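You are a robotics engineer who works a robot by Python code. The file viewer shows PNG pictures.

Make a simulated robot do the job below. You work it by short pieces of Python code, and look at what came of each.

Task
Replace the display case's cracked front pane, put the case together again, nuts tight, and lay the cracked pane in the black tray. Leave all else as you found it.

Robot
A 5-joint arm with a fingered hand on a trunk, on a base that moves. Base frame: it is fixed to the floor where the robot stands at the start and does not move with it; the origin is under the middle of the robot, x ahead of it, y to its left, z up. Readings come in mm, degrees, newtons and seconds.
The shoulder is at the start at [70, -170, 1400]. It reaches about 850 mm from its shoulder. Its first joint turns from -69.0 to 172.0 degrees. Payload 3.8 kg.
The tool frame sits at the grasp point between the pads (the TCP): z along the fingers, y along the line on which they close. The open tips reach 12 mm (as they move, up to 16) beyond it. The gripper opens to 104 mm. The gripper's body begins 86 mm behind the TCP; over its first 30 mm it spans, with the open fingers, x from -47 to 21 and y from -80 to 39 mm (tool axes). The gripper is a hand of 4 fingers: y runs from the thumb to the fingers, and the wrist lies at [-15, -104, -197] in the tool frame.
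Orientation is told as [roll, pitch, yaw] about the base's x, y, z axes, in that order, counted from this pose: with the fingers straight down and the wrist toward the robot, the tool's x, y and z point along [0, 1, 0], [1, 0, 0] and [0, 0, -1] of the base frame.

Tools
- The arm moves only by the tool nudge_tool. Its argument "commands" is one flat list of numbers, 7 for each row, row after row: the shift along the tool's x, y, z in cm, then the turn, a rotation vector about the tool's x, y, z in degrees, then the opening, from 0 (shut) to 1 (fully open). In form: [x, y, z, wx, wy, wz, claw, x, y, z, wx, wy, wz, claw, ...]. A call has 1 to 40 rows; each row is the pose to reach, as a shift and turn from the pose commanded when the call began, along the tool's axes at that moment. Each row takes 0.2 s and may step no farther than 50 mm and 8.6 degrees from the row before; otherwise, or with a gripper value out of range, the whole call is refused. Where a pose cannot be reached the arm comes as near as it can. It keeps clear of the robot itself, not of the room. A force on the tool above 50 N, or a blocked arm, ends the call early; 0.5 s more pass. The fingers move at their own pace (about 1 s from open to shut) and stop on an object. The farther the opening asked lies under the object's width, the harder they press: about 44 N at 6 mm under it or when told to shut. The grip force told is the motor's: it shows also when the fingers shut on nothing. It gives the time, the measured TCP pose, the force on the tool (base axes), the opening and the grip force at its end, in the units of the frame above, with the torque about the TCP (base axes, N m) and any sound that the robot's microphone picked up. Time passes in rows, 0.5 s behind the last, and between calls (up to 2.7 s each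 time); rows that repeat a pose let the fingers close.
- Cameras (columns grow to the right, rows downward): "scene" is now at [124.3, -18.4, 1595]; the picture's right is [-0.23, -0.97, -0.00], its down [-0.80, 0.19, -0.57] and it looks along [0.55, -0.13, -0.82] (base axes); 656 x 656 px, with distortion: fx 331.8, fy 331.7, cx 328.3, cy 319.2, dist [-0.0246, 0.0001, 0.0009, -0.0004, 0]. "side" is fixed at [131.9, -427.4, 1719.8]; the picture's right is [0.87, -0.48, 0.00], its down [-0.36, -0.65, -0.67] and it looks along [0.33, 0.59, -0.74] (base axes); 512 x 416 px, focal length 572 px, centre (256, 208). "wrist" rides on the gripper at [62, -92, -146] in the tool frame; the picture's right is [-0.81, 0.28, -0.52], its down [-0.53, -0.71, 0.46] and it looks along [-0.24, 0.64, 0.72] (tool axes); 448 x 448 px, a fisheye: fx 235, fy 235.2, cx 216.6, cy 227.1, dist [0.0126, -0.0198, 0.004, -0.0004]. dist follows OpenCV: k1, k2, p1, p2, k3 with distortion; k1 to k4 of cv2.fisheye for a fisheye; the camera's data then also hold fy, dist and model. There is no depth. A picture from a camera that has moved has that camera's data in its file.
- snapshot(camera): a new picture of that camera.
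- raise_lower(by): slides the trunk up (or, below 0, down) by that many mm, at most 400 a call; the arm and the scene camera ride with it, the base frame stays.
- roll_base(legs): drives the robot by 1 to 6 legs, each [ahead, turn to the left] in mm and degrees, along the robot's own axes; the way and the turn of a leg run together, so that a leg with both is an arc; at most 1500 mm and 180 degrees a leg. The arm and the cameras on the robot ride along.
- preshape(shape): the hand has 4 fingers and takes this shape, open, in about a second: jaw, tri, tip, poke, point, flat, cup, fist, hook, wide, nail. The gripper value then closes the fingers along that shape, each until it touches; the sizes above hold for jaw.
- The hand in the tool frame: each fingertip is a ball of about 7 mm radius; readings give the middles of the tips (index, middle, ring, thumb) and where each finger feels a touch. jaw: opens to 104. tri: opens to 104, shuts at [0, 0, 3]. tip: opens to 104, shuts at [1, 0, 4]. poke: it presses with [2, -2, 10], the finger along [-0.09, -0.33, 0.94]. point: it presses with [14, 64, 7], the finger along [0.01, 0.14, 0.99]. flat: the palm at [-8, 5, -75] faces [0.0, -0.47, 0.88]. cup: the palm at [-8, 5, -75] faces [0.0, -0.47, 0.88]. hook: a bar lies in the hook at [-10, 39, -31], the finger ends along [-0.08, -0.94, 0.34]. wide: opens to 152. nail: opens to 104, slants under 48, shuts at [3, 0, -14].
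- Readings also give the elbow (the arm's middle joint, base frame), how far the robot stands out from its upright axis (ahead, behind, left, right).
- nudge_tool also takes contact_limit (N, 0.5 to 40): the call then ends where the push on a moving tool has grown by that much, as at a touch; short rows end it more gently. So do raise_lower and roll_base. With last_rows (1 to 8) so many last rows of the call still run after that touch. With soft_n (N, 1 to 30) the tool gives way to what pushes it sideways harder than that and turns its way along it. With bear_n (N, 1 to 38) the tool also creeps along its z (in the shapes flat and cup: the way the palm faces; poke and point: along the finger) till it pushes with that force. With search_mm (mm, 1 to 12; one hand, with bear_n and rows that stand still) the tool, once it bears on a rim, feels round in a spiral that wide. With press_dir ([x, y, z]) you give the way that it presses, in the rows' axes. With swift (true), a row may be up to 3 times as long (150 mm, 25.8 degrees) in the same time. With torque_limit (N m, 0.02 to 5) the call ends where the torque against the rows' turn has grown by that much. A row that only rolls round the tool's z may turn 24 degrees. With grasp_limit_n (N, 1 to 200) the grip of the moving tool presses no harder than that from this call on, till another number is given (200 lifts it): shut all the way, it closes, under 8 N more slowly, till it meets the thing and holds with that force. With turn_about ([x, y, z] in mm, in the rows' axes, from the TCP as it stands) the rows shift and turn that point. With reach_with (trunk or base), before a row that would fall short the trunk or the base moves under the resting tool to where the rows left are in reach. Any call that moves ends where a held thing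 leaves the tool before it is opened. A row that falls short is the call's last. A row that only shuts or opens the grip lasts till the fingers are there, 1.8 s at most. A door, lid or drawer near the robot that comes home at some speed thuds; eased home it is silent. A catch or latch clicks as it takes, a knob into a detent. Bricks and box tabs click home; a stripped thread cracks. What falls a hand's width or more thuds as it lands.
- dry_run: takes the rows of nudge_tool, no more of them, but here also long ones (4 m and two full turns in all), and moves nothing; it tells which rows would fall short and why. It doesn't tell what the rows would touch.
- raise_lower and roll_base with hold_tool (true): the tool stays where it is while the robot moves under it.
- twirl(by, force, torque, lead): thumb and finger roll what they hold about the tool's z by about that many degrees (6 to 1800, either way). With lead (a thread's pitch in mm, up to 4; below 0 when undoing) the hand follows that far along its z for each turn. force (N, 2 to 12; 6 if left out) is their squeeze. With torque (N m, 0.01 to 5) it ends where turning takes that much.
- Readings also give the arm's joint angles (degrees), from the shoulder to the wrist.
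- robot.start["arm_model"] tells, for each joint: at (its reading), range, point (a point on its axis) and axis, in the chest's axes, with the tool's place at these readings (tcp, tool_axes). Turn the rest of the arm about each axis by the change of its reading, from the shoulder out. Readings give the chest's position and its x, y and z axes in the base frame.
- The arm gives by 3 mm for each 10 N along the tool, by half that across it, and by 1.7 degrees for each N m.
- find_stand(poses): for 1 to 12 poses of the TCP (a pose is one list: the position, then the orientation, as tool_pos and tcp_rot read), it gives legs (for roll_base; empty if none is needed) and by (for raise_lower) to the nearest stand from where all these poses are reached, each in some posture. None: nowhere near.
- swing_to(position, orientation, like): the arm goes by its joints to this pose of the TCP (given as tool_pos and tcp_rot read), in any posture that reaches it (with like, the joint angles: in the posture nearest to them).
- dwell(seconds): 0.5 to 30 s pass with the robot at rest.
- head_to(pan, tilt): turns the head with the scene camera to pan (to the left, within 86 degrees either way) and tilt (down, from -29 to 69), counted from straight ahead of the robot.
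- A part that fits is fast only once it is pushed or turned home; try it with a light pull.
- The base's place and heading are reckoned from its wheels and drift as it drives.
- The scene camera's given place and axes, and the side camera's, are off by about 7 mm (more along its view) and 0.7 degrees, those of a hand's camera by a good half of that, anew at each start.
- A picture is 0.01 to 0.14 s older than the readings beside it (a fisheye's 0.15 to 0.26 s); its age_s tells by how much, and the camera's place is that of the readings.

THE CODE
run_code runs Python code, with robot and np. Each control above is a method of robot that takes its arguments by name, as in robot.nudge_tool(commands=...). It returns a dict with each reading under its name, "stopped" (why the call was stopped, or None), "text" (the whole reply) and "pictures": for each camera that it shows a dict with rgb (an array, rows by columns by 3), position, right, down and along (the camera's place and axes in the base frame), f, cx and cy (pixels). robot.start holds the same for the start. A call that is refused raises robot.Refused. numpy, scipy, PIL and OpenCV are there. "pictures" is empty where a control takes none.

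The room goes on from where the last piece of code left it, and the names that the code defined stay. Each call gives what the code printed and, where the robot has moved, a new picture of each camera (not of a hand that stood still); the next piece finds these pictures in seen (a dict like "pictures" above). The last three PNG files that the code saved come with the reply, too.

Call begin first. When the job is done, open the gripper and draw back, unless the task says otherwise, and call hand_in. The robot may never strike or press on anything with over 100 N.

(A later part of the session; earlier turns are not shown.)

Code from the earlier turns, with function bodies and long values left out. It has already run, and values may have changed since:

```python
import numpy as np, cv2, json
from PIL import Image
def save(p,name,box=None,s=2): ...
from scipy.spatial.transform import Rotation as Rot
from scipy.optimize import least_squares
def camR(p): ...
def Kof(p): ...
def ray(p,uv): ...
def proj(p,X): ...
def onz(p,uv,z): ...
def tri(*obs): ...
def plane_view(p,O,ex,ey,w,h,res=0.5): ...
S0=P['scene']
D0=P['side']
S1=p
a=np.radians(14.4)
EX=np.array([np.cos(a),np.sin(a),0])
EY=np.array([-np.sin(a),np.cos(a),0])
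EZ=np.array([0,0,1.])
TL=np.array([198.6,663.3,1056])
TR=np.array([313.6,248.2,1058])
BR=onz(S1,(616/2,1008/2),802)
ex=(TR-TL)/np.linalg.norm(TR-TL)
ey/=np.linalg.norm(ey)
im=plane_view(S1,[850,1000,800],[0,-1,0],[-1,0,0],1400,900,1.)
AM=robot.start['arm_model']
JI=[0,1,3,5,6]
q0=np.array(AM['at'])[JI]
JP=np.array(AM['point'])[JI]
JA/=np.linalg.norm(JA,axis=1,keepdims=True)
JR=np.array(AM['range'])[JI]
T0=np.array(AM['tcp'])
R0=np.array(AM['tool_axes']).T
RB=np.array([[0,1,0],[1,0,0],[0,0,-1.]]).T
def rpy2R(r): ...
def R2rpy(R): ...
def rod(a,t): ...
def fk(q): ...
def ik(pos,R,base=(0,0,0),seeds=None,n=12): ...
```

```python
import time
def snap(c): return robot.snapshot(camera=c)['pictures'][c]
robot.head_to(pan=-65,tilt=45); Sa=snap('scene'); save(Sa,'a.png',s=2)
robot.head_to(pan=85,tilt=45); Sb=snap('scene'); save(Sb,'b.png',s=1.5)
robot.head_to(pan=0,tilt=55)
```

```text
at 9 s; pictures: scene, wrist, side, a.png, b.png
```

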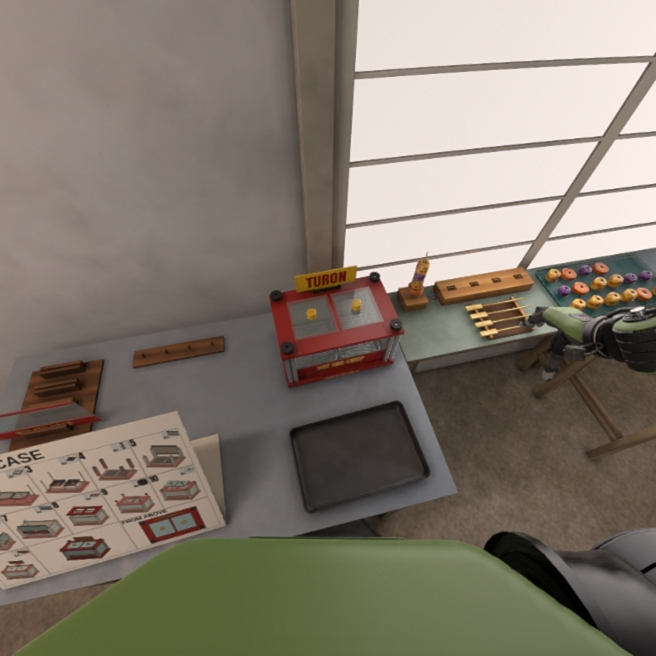

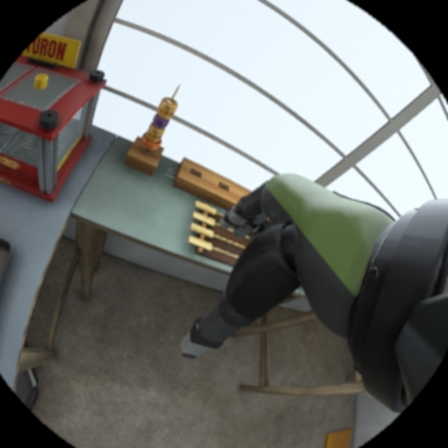

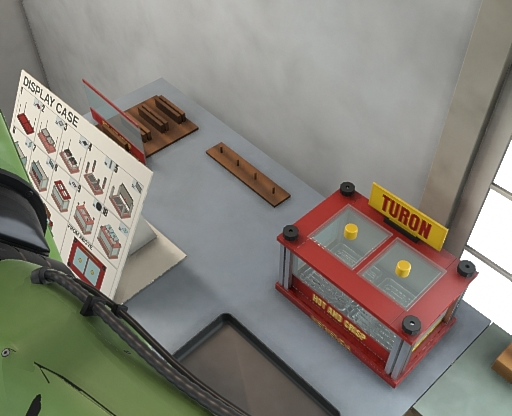

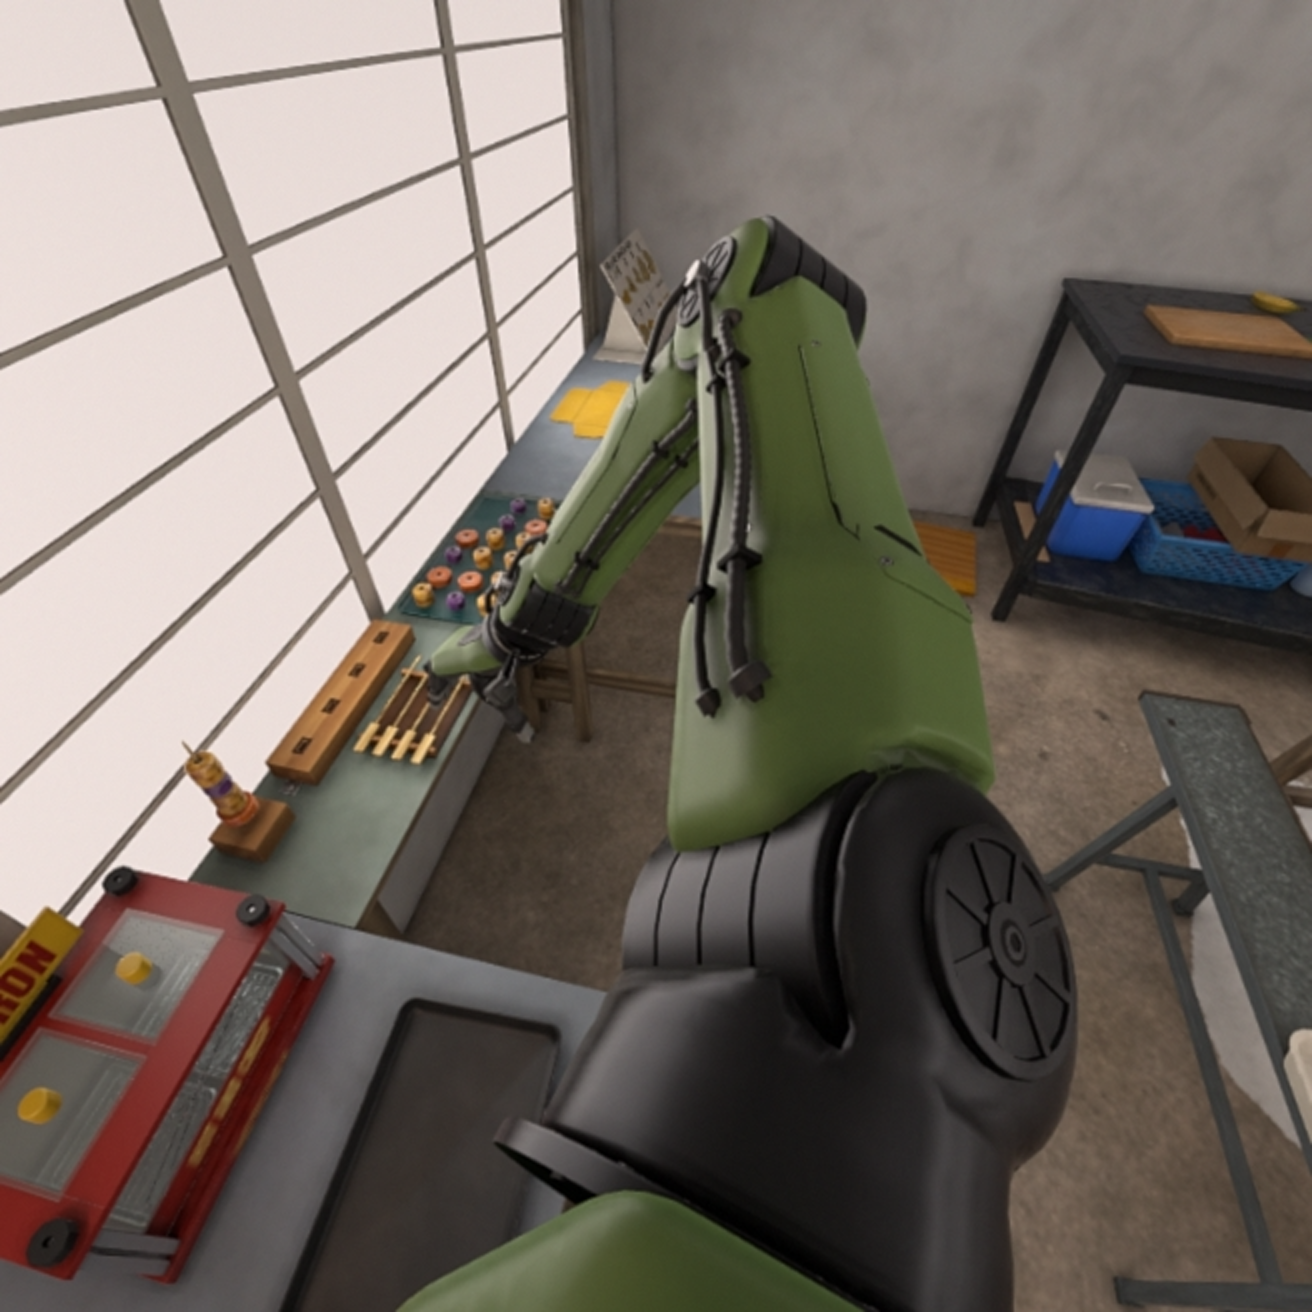

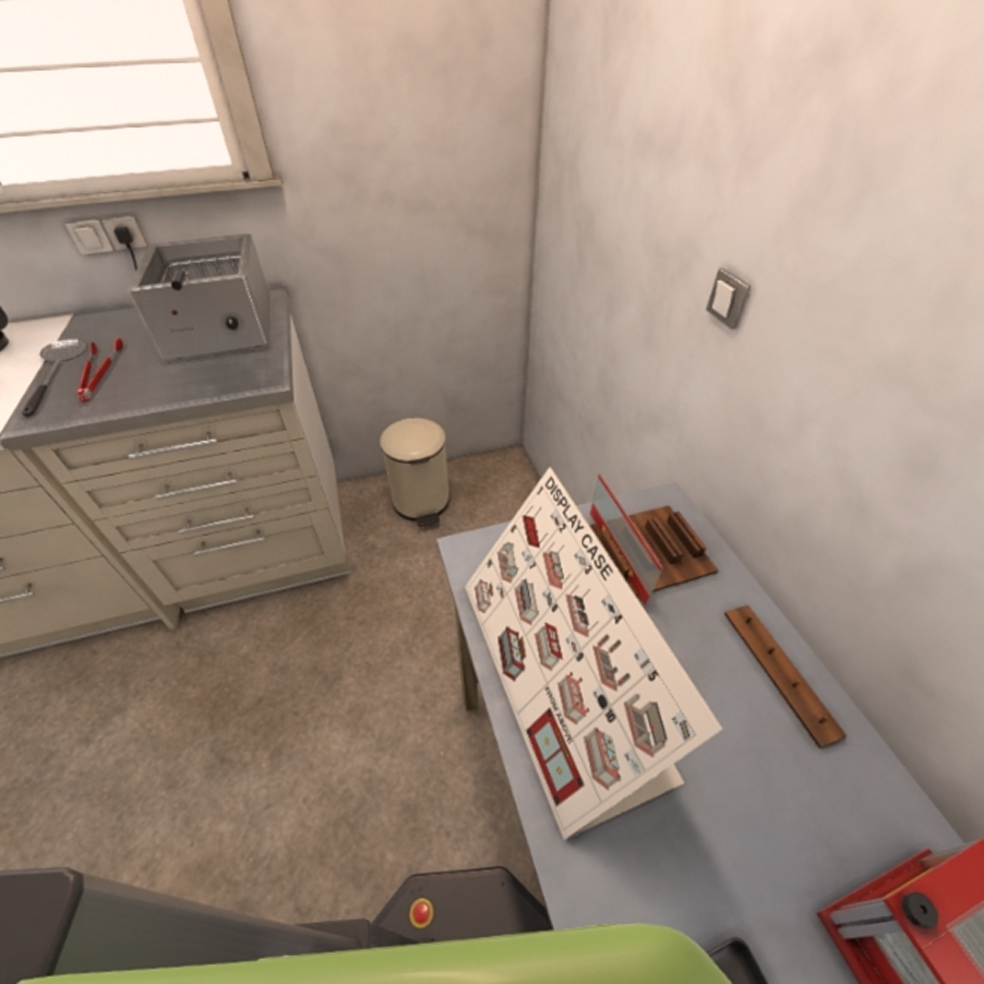

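```python
robot.head_to(pan=-86,tilt=60); Sc=snap('scene')
robot.head_to(pan=86,tilt=65); Sd=snap('scene')
robot.head_to(pan=0,tilt=55)
def gridview(p,z,x1,y1,w,h,res,step=200):
    u,v=np.meshgrid(np.arange(0,w,res),np.arange(0,h,res))
    X=np.stack([x1-v,y1-u,0*u+z],-1).reshape(-1,3)
    c=(X-p['position'])@camR(p); ok=(c[:,2]>0.45*np.linalg.norm(c,axis=1)).reshape(u.shape)
    im=plane_view(p,[x1,y1,z],[0,-1,0],[-1,0,0],w,h,res); im[~ok]=0
    return im
def grid(im,x1,y1,res,step):
    H,W=im.shape[:2]
    for y in range(int(y1//step*step),int(y1-W*res),-step):
        u=int((y1-y)/res); cv2.line(im,(u,0),(u,H),(255,255,0),1); cv2.putText(im,str(y),(u+2,12),0,0.4,(255,255,0))
    for x in range(int(x1//step*step),int(x1-H*res),-step):
        v=int((x1-x)/res); cv2.line(im,(0,v),(W,v),(255,255,0),1); cv2.putText(im,str(x),(2,v-2),0,0.4,(255,255,0))
    return im
A=gridview(Sc,0,1200,1800,3600,2800,2.5);B=gridview(Sd,0,1200,1800,3600,2800,2.5)
A[:,:720]=B[:,:720]
Image.fromarray(grid(A,1200,1800,2.5,200)).save('a.png')
Image.fromarray(np.hstack([Sd['rgb'],Sc['rgb']])).save('b.png')
# reachable sets
import matplotlib; matplotlib.use('Agg')
import matplotlib.pyplot as plt
```

```text
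Traceback (most recent call last):
  File "code8", line 23, in <module>
    import matplotlib; matplotlib.use('Agg')
    ^^^^^^^^^^^^^^^^^
ModuleNotFoundError: No module named 'matplotlib'
at 16 s; pictures: scene, wrist, side, a.png, b.png
```

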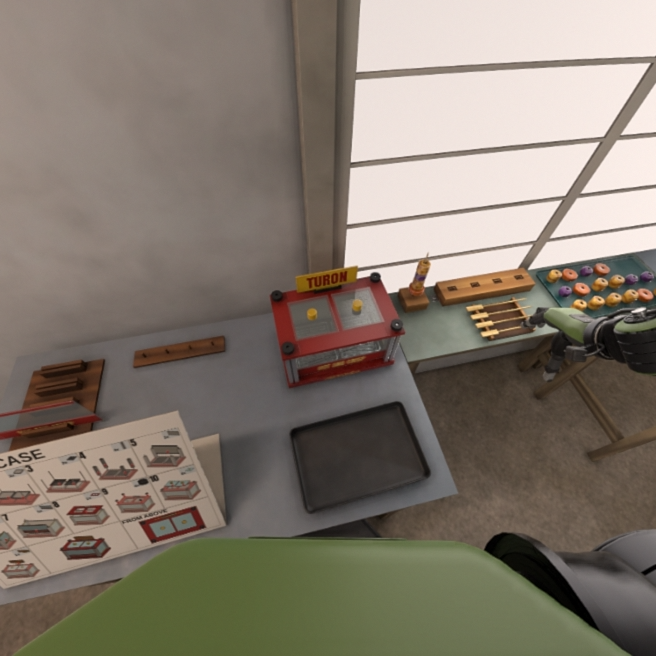

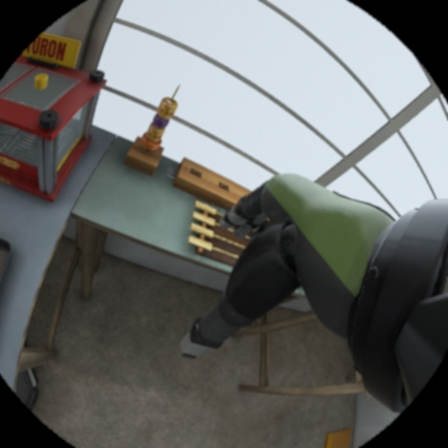

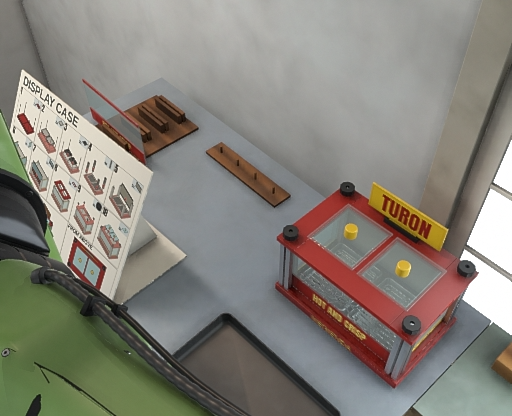

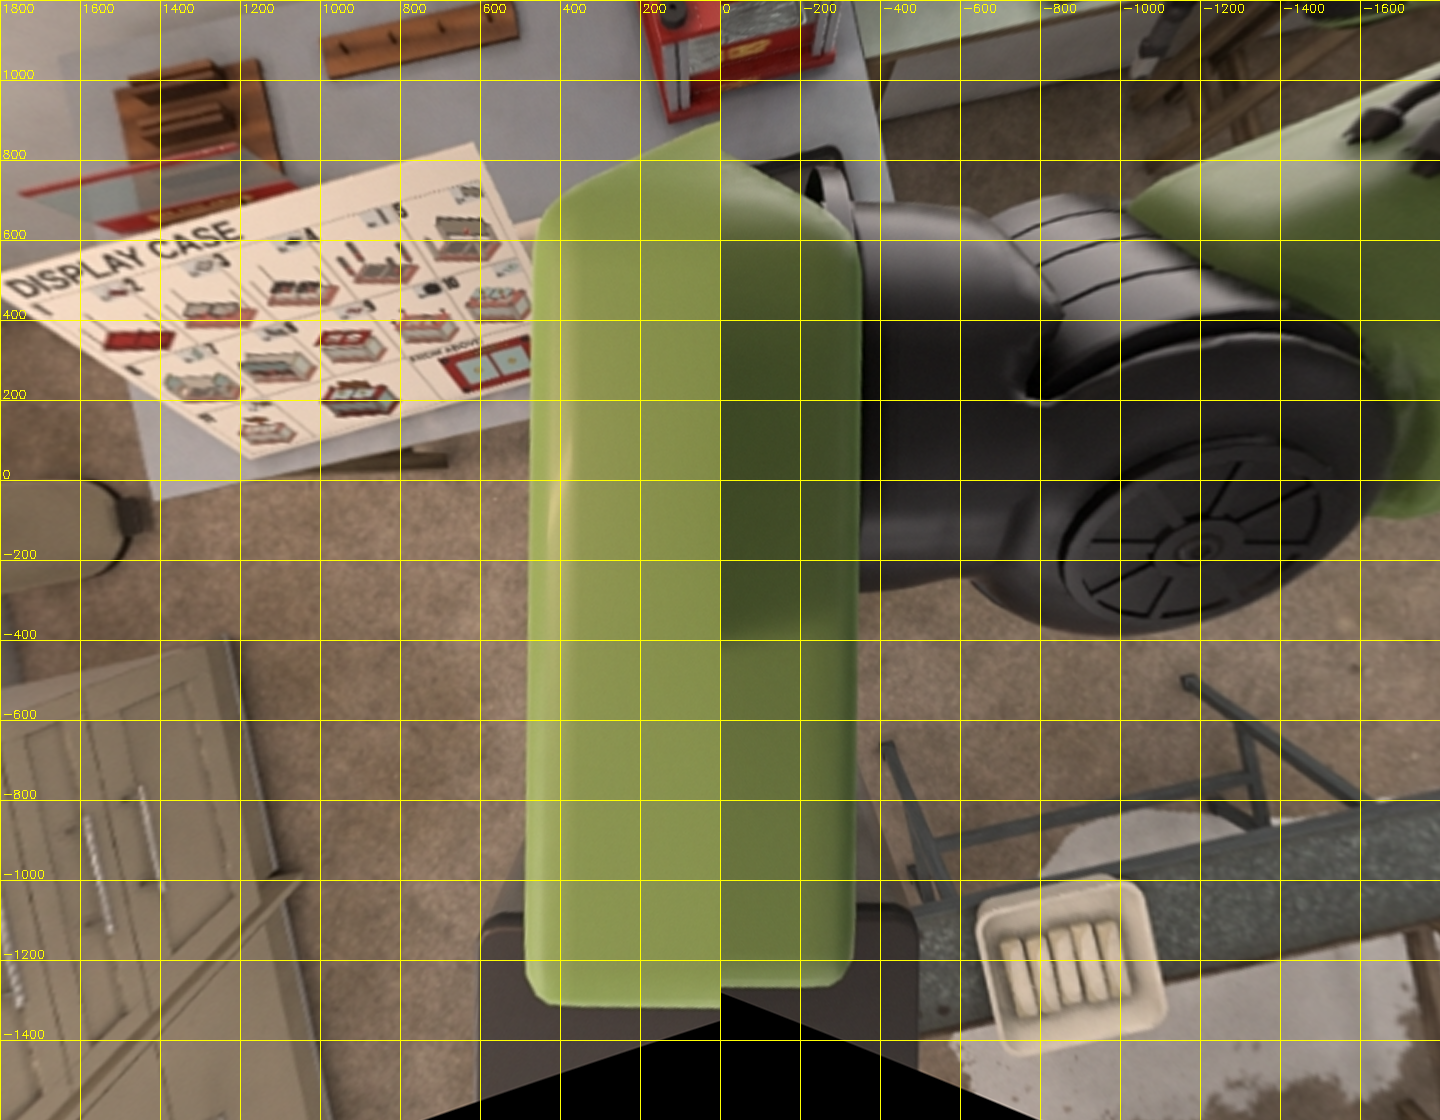

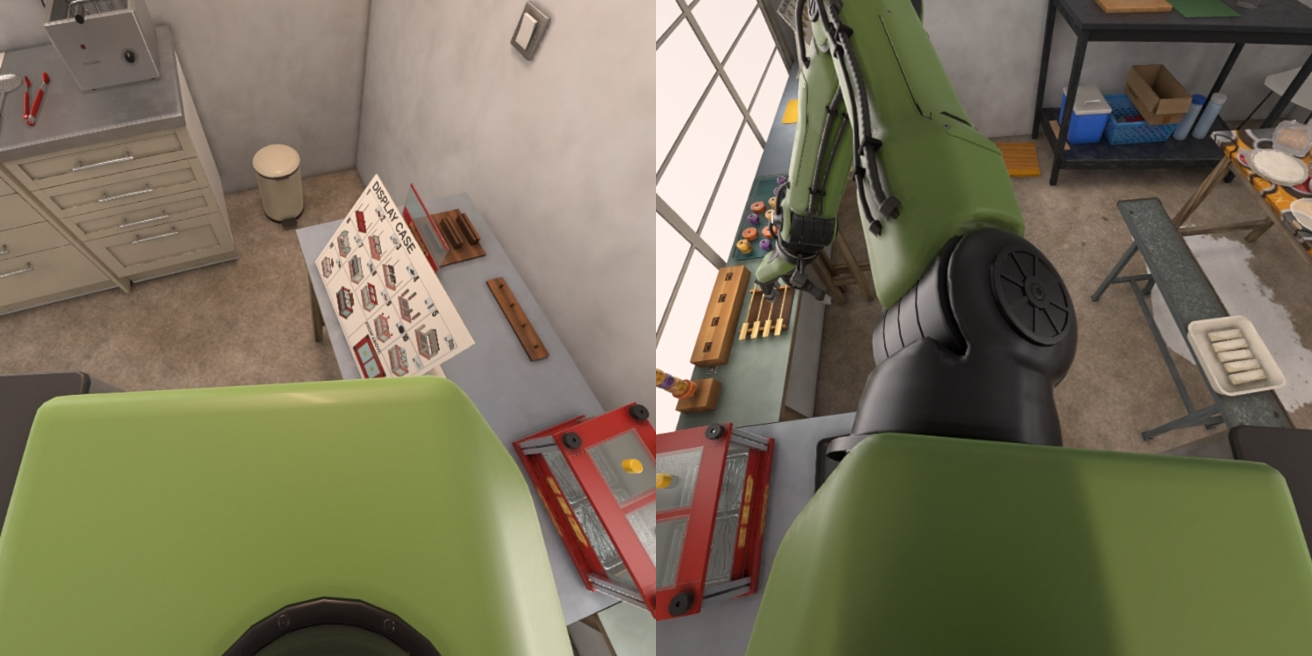

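```python
def ik5(pos,R,zc,base=(0,0,0),seed=None,w=300):
    Rz=Rot.from_euler('z',base[2],degrees=True).as_matrix()
    pl=Rz.T@(np.array(pos,float)-[base[0],base[1],zc]); Rl=Rz.T@R
    def f(v):
        p_,R_,_=fk(v); return np.r_[p_-pl,Rot.from_matrix(R_@Rl.T).as_rotvec()*w]
    if seed is None: seed=[20,0,90,-70,0]
    o=least_squares(f,np.clip(seed,JR[:,0]+1e-3,JR[:,1]-1e-3),bounds=(JR[:,0],JR[:,1]))
    return o.x,np.linalg.norm(o.fun[:3]),np.degrees(np.linalg.norm(o.fun[3:])/w)
for zc in (1487,1400,1300):
  for x in (300,400,490,560,640,700):
    for z in (820,975,1100,1200):
        q,e,ea=ik5((x,-154.4,z),RB,zc)
        if e<1: print(zc,x,z,q[[0,2,3]],'elbow',fk(q)[2][2][[0,2]]+[0,zc])
q1,_,_=ik5((450,-154.4,1130),RB,1487)
for t in np.linspace(0,1,11):
    p_,R_,pts=fk(q0+(q1-q0)*t); print(p_+[0,0,1487],pts[2]+[0,0,1487])
```

```text
1487 300 820 [-25.1  89.3 -27.3] elbow [ -47.1 1166.9]
1487 300 975 [-32.8 126.1 -56.3] elbow [ -89.2 1185.6]
1487 400 820 [ -9.7  78.5 -31.8] elbow [  41.9 1147.4]
1487 400 975 [-14.9 115.1 -63.2] elbow [  11.3 1151.3]
1487 400 1100 [ -7.7 135.6 -90.9] elbow [  53.5 1146.6]
1487 490 820 [  5.9  61.7 -30.7] elbow [ 134.6 1152.4]
1487 490 975 [  0.3 100.6 -63.9] elbow [ 101.6 1147.7]
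1487 490 1100 [  6.8 119.5 -89.3] elbow [ 139.5 1153.4]
1487 490 1200 [  18.7  128.4 -110.2] elbow [ 207. 1175.]
1487 560 820 [ 21.8  38.7 -23.5] elbow [ 223.5 1182.8]
1487 560 975 [ 12.2  85.9 -61.1] elbow [ 170.7 1161.5]
1487 560 1100 [ 17.4 104.7 -85.1] elbow [ 199.6 1171.9]
1487 560 1200 [  27.1  113.  -103.2] elbow [ 251.2 1198.5]
1487 640 975 [ 27.2  63.4 -53.6] elbow [ 251.7 1198.8]
1487 640 1100 [ 29.9  84.4 -77.3] elbow [ 265.  1207.6]
1487 640 1200 [ 37.6  92.8 -93.4] elbow [ 300.5 1236. ]
1487 700 975 [ 43.3  34.6 -40.9] elbow [ 324.5 1260.4]
1487 700 1100 [ 40.9  64.7 -68.6] elbow [ 314.5 1249.7]
1487 700 1200 [ 46.7  74.4 -84.1] elbow [ 337.6 1276. ]
1400 300 820 [-30.9 111.3 -43.4] elbow [ -79.1 1093.5]
1400 300 975 [-30.8 142.8 -75.1] elbow [ -78.3 1093.1]
1400 400 820 [-14.4 100.9 -49.6] elbow [  14.3 1063.8]
1400 400 975 [-11.2 130.1 -81.9] elbow [  33.  1061.2]
1400 490 820 [  0.7  86.4 -50.1] elbow [ 103.9 1060.9]
1400 490 975 [  3.8 114.6 -81.4] elbow [ 122.2 1063.3]
1400 490 1100 [  16.8  127.6 -107.5] elbow [ 196.7 1083.7]
1400 560 820 [ 13.3  70.7 -47. ] elbow [ 176.7 1076.4]
1400 560 975 [ 14.9 100.  -77.9] elbow [ 186.  1079.6]
1400 560 1100 [  25.6  112.3 -100.9] elbow [ 243.5 1106.7]
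1400 640 820 [ 31.3  42.3 -36.6] elbow [ 271.8 1125.5]
1400 640 975 [ 28.2  79.4 -70.6] elbow [ 256.4 1114.7]
1400 640 1100 [ 36.3  92.1 -91.4] elbow [ 295.1 1144.2]
1400 640 1200 [  47.1   95.2 -105.4] elbow [ 339.  1190.8]
1400 700 975 [ 40.   58.7 -61.6] elbow [ 310.8 1158.9]
1400 700 1100 [ 45.7  73.5 -82.3] elbow [ 333.8 1184.3]
1400 700 1200 [ 55.  77. -95.] elbow [ 365.  1229.5]
1300 300 820 [-32.8 132.5 -62.7] elbow [-88.9 998.5]
1300 400 820 [-14.2 121.  -69.8] elbow [ 15.6 963.6]
1300 400 975 [   0.8  143.  -106.8] elbow [104.2 961. ]
1300 490 820 [  1.1 106.2 -70.3] elbow [106.1 961.2]
1300 490 975 [  13.5  125.7 -102.2] elbow [178.  976.8]
1300 560 820 [ 12.7  91.7 -67.4] elbow [173.6 975.4]
1300 560 975 [ 22.9 110.5 -96.4] elbow [229.3 998.8]
1300 640 820 [ 27.   70.2 -60.2] elbow [ 250.6 1011. ]
1300 640 975 [ 34.2  90.4 -87.5] elbow [ 285.2 1035.9]
1300 640 1100 [  47.1   95.2 -105.4] elbow [ 339.  1090.8]
1300 700 820 [ 40.7  46.1 -49.9] elbow [ 314.1 1062.2]
1300 700 975 [ 44.   71.6 -78.6] elbow [ 327.1 1076.4]
1300 700 1100 [ 55.  77. -95.] elbow [ 365.  1129.5]
1300 700 1200 [  67.1   73.9 -104. ] elbow [ 394.3 1195.4]
[ 456.7 -412.9 1115.2] [ 202.1 -477.1 1549.7]
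[ 452.9 -441.9 1121.4] [ 148.1 -499.5 1518.9]
[ 444.5 -460.2 1121. ] [  99.8 -508.6 1476.2]
[ 434.5 -466.1 1114.5] [  60.9 -504.1 1424.2]
[ 425.6 -458.  1103.6] [  34.1 -486.2 1367. ]
[ 420.1 -435.3 1091.1] [  20.9 -455.6 1308.8]
[ 419.6 -398.5 1080.6] [  21.5 -413.5 1254.3]
[ 424.  -349.2 1076.3] [  34.7 -361.6 1207.9]
[ 432.3 -289.8 1081.5] [  58.3 -302.  1173.4]
[ 442.  -223.6 1099. ] [  88.7 -237.1 1153.6]
[ 450.  -154.3 1130. ] [ 122.1 -169.4 1150.3]
at 16 s; pictures: none, as the robot has not moved
```

```python
def q7(q): return [q[0],q[1],0,q[2],0,q[3],q[4]]
L=None
def show(r,full=False):
    global L
    L=r
    if full: print(r['text']); return r
    print('t',r['time_s'],'pos',r['tool_pos'],'rot',r['tcp_rot'],'F',r['contact_force'],'M',r['moment'],'w',r['width'],'g',r['grasp_force'],'q',np.array(r['joint angles'])[JI].tolist(),'base',r['robot x, y, heading'],'zc',r['chest position'][2],'STOP:',r['stopped'])
    known={'stopped','text','time_s','tool_pos','tcp_rot','contact_force','moment','width','grasp_force','shape','fingertips','joint angles','elbow','trunk travel left (down, up)','robot x, y, heading','stands out','chest position','chest axes','head pan, tilt','pictures'}
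    ex={k:v for k,v in r.items() if k not in known}
    if ex: print('   ',ex)
    return r
show(robot.raise_lower(by=60))
show(robot.swing_to(position=[450,-154.4,1110],orientation=[0,0,0],like=q7(q1)),True)
```

```text
t 17.1 pos [456.9, -413.4, 1087.6] rot [0.1, 0.0, 0.0] F [-0.6, -0.2, -0.1] M [0.01, -0.02, 0.01] w 103.3 g 0.1 q [-53.0, 115.0, 106.9, -16.9, 115.0] base [-0.3, 1.4, -0.0] zc 1460.3 STOP: None
time_s: 21.7
tool_pos: [451.1, -154.8, 1109.4]
tcp_rot: [0.1, 0.0, 0.0]
contact_force: [-0.9, 0.7, 0.1]
moment: [0.02, -0.01, 0.02]
width: 104.0
grasp_force: 0.0
shape: jaw
fingertips: [[5.7, 58.3, 3.4], [-10.5, 59.4, 3.9], [-27.5, 58.6, 0.9], [0.7, -58.9, 1.4]]
joint angles: [4.5, 0.0, 0.0, 131.2, 0.0, -98.8, 0.0]
elbow: [127.1, -167.3, 1127.8]
trunk travel left (down, up): [-913.0, 27.0]
robot x, y, heading: [-0.3, 1.4, -0.0]
stands out: [526.0, 272.0, 309.0, 309.0]
chest position: [0.2, -0.7, 1461.4]
chest axes: [[1.0, 0.0, -0.0001], [0.0, 1.0, 0.0], [0.0001, 0.0, 1.0]]
head pan, tilt: [0.1, 55.0]
at 22 s; pictures: scene, wrist, side
```

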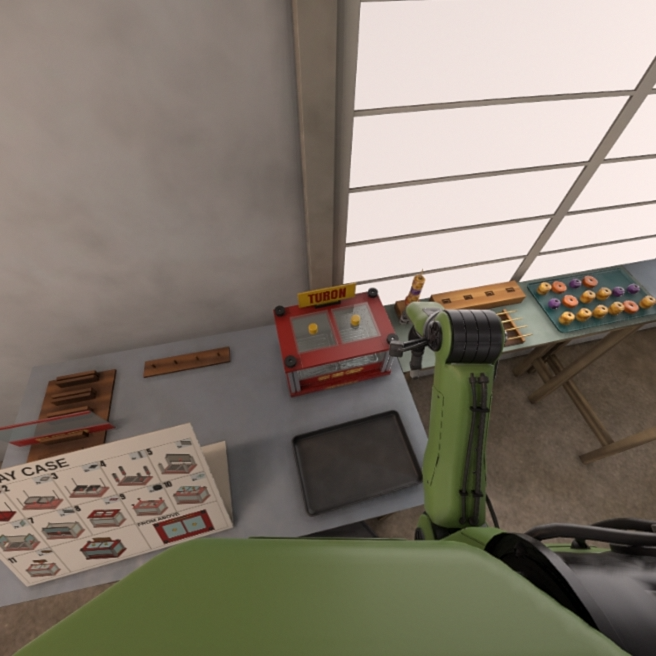

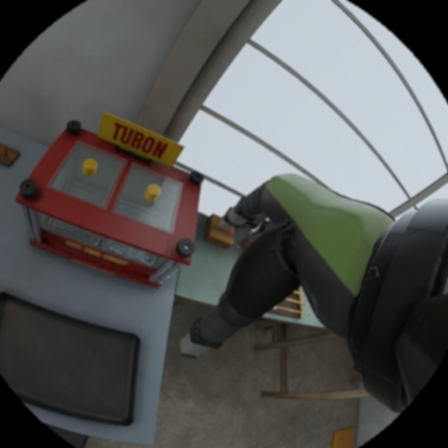

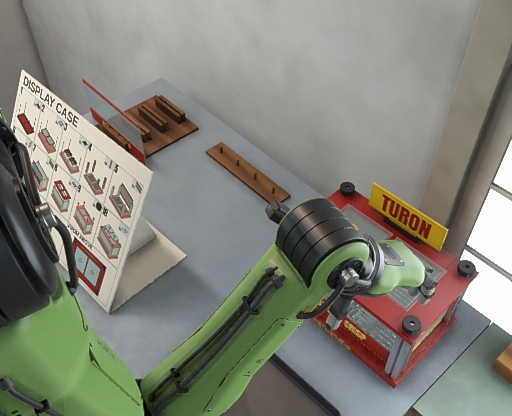

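```python
CLAW=1.0
def cur(): return np.array(L['tool_pos']),rpy2R(L['tcp_rot'])
def rows_to(way,claw=None,step=25,astep=5,start=None):
    p0,Rc=cur() if start is None else start
    rows=[];pp,Rp=p0,Rc
    c=CLAW if claw is None else claw
    for pos,R in way:
        pos=np.array(pos,float); R=Rp if R is None else R
        rv=Rot.from_matrix(Rp.T@R).as_rotvec()
        n=max(1,int(np.ceil(max(np.linalg.norm(pos-pp)/step,np.degrees(np.linalg.norm(rv))/astep))))
        for i in range(1,n+1):
            pi=pp+(pos-pp)*i/n; Ri=Rp@Rot.from_rotvec(rv*i/n).as_matrix()
            rows.append(list(Rc.T@(pi-p0)/10)+list(np.degrees(Rot.from_matrix(Rc.T@Ri).as_rotvec()))+[c])
        pp,Rp=pos,R
    return rows
def flat(rows): return [float(x) for r in rows for x in r]
def move(pos,R=None,claw=None,step=25,astep=5,quiet=False,**kw):
    global CLAW,L
    if claw is not None: CLAW=claw
    rows=rows_to([(pos,R)],step=step,astep=astep)
    r=robot.nudge_tool(commands=flat(rows),**kw)
    if quiet and not r['stopped']: L=r; return r
    return show(r)
def dry(pos,R=None,**k): return robot.dry_run(commands=flat(rows_to([(pos,R)],**k)))['text'].split('\n')[0]
def down(yaw,pitch=0,roll=0): return rpy2R([roll,pitch,yaw])
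show(robot.roll_base(legs=[[0,14.4]]))
Wa=snap('wrist');Sa1=snap('scene');Da=snap('side')
p_,R_=cur()
print(dry(p_+50*EX));print(dry(p_+20*EY));print(dry(p_+50*EY));print(dry(p_-50*EY));print(dry(p_-100*EZ))
save(Wa,'a.png',s=2.5)
```

```text
t 23.1 pos [474.7, -36.4, 1110.6] rot [0.1, -0.1, 14.4] F [0.4, -0.5, 0.3] M [-0.03, -0.03, -0.01] w 104.0 g 0.1 q [4.5, 0.0, 131.2, -98.7, 0.1] base [-1.4, 4.2, 14.4] zc 1459.6 STOP: None
every row is in reach
would fall short: row 1 (row 1: the arm can't take that pose from this posture; short by 17.0 mm and 0.0 degrees; no clear posture reaches the last pose from here; it does with the tool turned by [7.0, -29.0, 0.0] degrees about the base axes; with reach_with the robot looks for a place from which the rows are in reach)
would fall short: row 1, 2 (row 1: the arm can't take that pose from this posture; short by 23.0 mm and 0.0 degrees; no clear posture reaches the last pose from here; with reach_with the robot looks for a place from which the rows are in reach)
would fall short: row 1, 2 (row 1: the arm can't take that pose from this posture; short by 23.0 mm and 0.0 degrees; no clear posture reaches the last pose from here; with reach_with the robot looks for a place from which the rows are in reach)
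every row is in reach
at 23 s; pictures: scene, wrist, side, a.png
```

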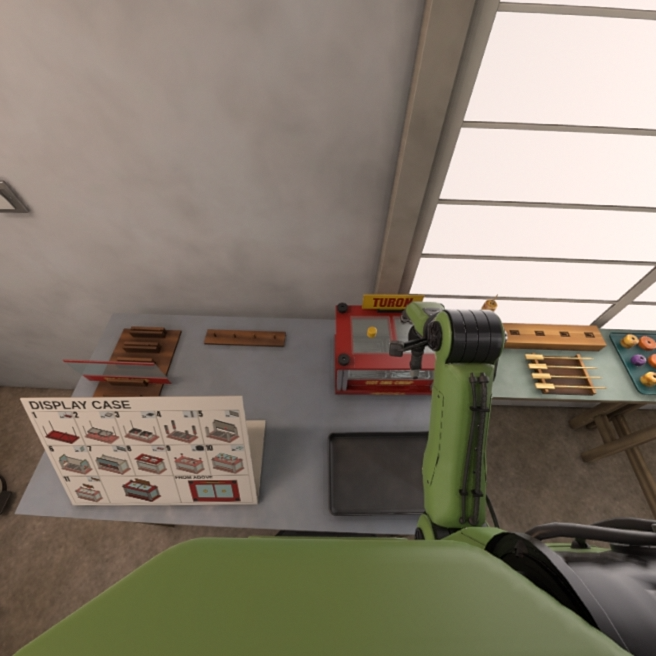

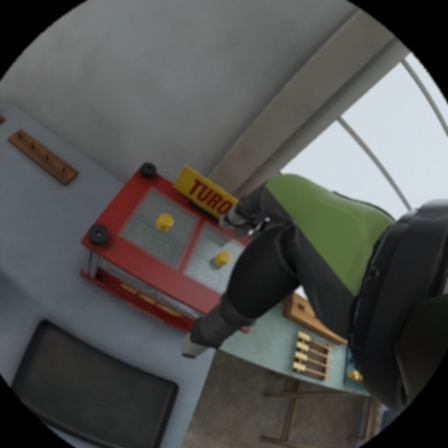

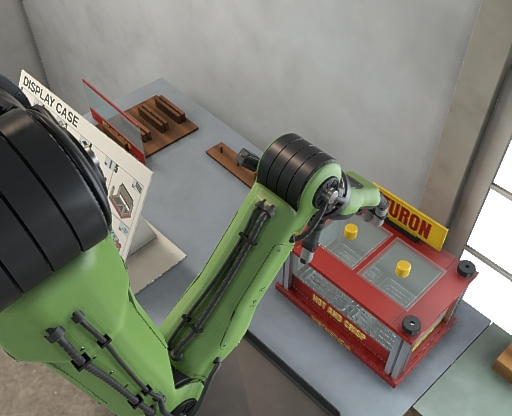

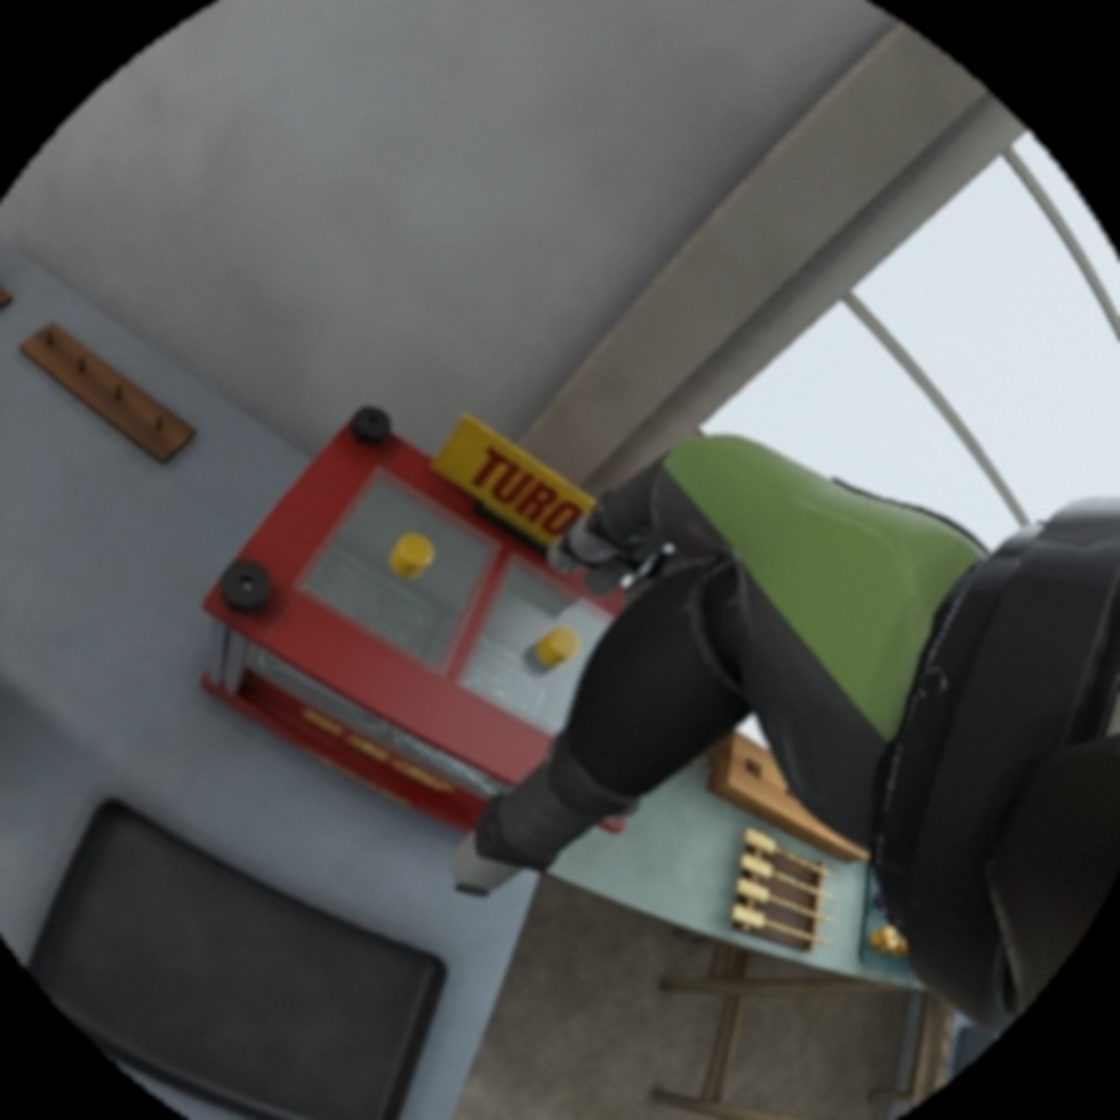

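```python
def W(x,y,z): return x*EX+y*EY+z*EZ
def Wi(p): p=np.array(p,float); return np.stack([p@EX,p@EY,p[...,2]],-1)
def chest(r=None):
    r=r or L
    A=np.array(r['chest axes']).T; u,s,vt=np.linalg.svd(A)
    return np.array(r['chest position']),u@vt
def qnow(r=None): return np.array((r or L)['joint angles'])[JI]
def fkw(q,r=None):
    c,A=chest(r); p_,R_,pts=fk(q); return c+A@p_,A@R_,pts@A.T+c
def ikfree(pos,seed,zdir=(0,0,-1),r=None):
    zdir=np.array(zdir,float)
    def f(v):
        p_,R_,_=fkw(v,r); return np.r_[p_-pos,(R_[:,2]-zdir)*300]
    o=least_squares(f,np.clip(seed,JR[:,0]+1e-3,JR[:,1]-1e-3),bounds=(JR[:,0],JR[:,1]))
    return o.x,np.linalg.norm(o.fun)
def plan_free(pts,step=20,zdir=(0,0,-1)):
    p0,Rc=cur(); q=qnow(); way=[]; pp=p0; z0=Rc[:,2]
    for pos in pts:
        pos=np.array(pos,float)
        n=max(1,int(np.ceil(np.linalg.norm(pos-pp)/step)),int(np.degrees(np.arccos(np.clip(z0@np.array(zdir),-1,1)))/5))
        for i in range(1,n+1):
            pi=pp+(pos-pp)*i/n; zi=z0+(np.array(zdir)-z0)*i/n; zi/=np.linalg.norm(zi)
            q,e=ikfree(pi,q,zi)
            if e>0.5: raise Exception(f'no ik at {Wi(pi)} e={e} q={q}')
            way.append((pi,fkw(q)[1]))
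        pp=pos; z0=np.array(zdir,float)
    return way,q
def go(*pts,claw=None,step=20,zdir=(0,0,-1),quiet=False,**kw):
    global CLAW,L
    if claw is not None: CLAW=claw
    way,q=plan_free(pts,step,zdir)
    rows=rows_to(way,step=45,astep=8)
    if len(way)==1 and False: rows=rows*2
    r=robot.nudge_tool(commands=flat(rows),**kw)
    if quiet and not r['stopped']: L=r; return r
    return show(r)
print(fkw(qnow())[0],L['tool_pos'])
for y in (-330,-285,-220,-160,-100,-35,0):
  for x in (490,636):
    q,e=ikfree(W(x,y,975),qnow()); print(x,y,q,round(e,1),R2rpy(fkw(q)[1]))
VIEWS=[]
def grab(*cams):
    out=[]
    for c in cams:
        p=snap(c); p['L']=L; p['cam']=c; VIEWS.append(p); out.append(p)
    return out[0] if len(out)==1 else out
grab('wrist','scene','side')
go(W(450,-230,1060)); w1=grab('wrist')
go(W(540,-260,1060)); w2=grab('wrist')
go(W(440,-320,1030)); w3=grab('wrist'); grab('scene','side')
Image.fromarray(cv2.resize(np.hstack([w1['rgb'],w2['rgb'],w3['rgb']]),None,fx=1.5,fy=1.5,interpolation=cv2.INTER_CUBIC)).save('a.png')
```

```text
[ 474.2  -37.9 1108.6] [474.7, -36.4, 1110.6]
490 -330 [  1.8  21.5  99.9 -71.   37.5] 0.0 [  0.   -0.  -17.7]
636 -330 [ 28.7  15.2  63.5 -58.2  22.4] 0.0 [  0.   -0.  -11.2]
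490 -285 [  1.1  16.6 102.7 -70.3  28.3] 0.0 [-0.  -0.  -9.1]
636 -285 [ 27.2  11.5  67.2 -59.2  17.1] 0.0 [-0.  -0.  -4.7]
490 -220 [  0.7   8.6 105.1 -69.6  14.3] 0.0 [ 0.  -0.   2.8]
636 -220 [ 26.2   5.9  70.2 -59.8   8.8] 0.0 [ 0.  -0.   4.8]
490 -160 [  0.9   0.7 105.5 -69.4   1.1] 0.0 [-0.  -0.  13.5]
636 -160 [ 26.2   0.5  70.7 -59.8   0.7] 0.0 [ 0.  -0.  13.7]
490 -100 [  1.6  -7.2 104.3 -69.5 -12. ] 0.0 [ 0.  -0.  24.3]
636 -100 [ 27.   -4.9  69.  -59.3  -7.3] 0.0 [ 0.  -0.  22.5]
490 -35 [  2.9 -15.1 101.  -69.8 -25.7] 0.0 [-0.  -0.  36.2]
636 -35 [ 28.9 -10.5  64.7 -58.  -15.4] 0.0 [ 0. -0. 32.]
490 0 [  4.  -19.   98.2 -70.1 -32.6] 0.0 [ 0.  -0.  42.9]
636 0 [ 30.5 -13.3  61.1 -56.9 -19.3] 0.0 [ 0.  -0.  36.9]
t 24.5 pos [491.8, -111.7, 1059.5] rot [0.0, 0.2, -2.7] F [-0.1, 0.0, 0.3] M [0.03, -0.01, 0.01] w 104.0 g 0.0 q [-1.2, 12.6, 124.6, -88.5, 21.3] base [-1.4, 4.2, 14.3] zc 1459.6 STOP: None
    {"joints allow a turn about the tool's z of": [0.0, 0.0]}
t 26.0 pos [589.6, -117.5, 1060.1] rot [-0.2, -0.1, -6.5] F [-0.4, -0.2, 0.1] M [-0.01, -0.02, 0.03] w 104.0 g 0.0 q [13.3, 13.4, 105.8, -84.4, 21.7] base [-1.4, 4.2, 14.3] zc 1459.6 STOP: None
    {"joints allow a turn about the tool's z of": [0.0, 0.0]}
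t 27.9 pos [507.0, -202.3, 1028.2] rot [0.1, -0.1, -22.2] F [-0.2, 0.4, 0.2] M [-0.01, -0.02, 0.03] w 104.0 g 0.1 q [-4.7, 25.4, 117.7, -84.4, 45.3] base [-1.4, 4.2, 14.3] zc 1461.7 STOP: None
    {"joints allow a turn about the tool's z of": [0.0, 0.0]}
at 28 s; pictures: scene, wrist, side
```

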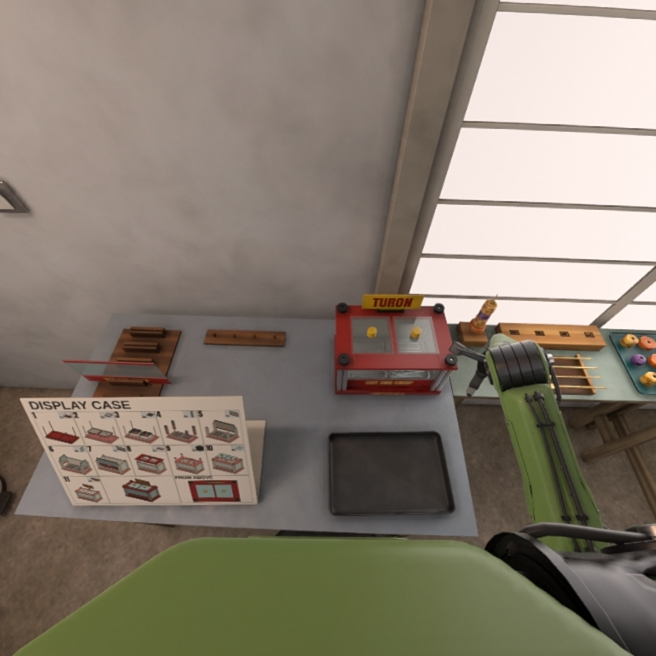

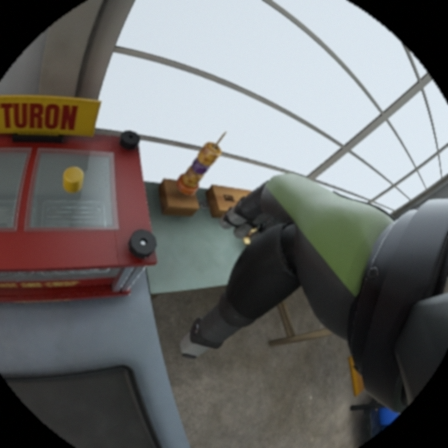

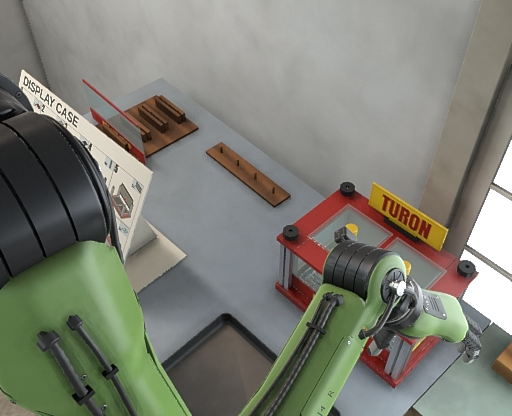

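```python
import os
print(os.listdir('.'))
NIMG=0
def out(im,s=1):
    global NIMG
    if s!=1: im=cv2.resize(im,None,fx=s,fy=s,interpolation=cv2.INTER_CUBIC)
    NIMG+=1; Image.fromarray(np.ascontiguousarray(im)).save(f'i{NIMG}.png')
out(np.hstack([w1['rgb'],w2['rgb']]),1.8)
go(W(370,-260,1030),claw=0.5)
go(W(370,-220,900)); w4=grab('wrist')
out(w4['rgb'],3)
```

```text
['now.json', '.link', '.new', 'a.png', '.mark', 'c.png', '.shown', 'printed.txt', 'pics', 'b.png']
t 29.8 pos [421.4, -158.5, 1032.3] rot [0.1, 0.3, -8.6] F [-0.3, 0.6, -0.6] M [0.02, -0.03, 0.0] w 50.8 g 0.1 q [-18.0, 21.3, 132.3, -81.8, 35.5] base [-1.4, 4.2, 14.3] zc 1461.7 STOP: None
    {"joints allow a turn about the tool's z of": [0.0, 0.0]}
t 32.2 pos [414.0, -120.8, 899.0] rot [0.0, -0.2, 5.2] F [-0.9, -0.1, 0.9] M [-0.03, -0.01, 0.01] w 50.8 g 0.0 q [-20.2, 10.0, 108.2, -51.7, 15.7] base [-1.4, 4.2, 14.3] zc 1461.7 STOP: None
    {"joints allow a turn about the tool's z of": [0.0, 0.0]}
at 32 s; pictures: scene, wrist, side, i1.png, i2.png
```

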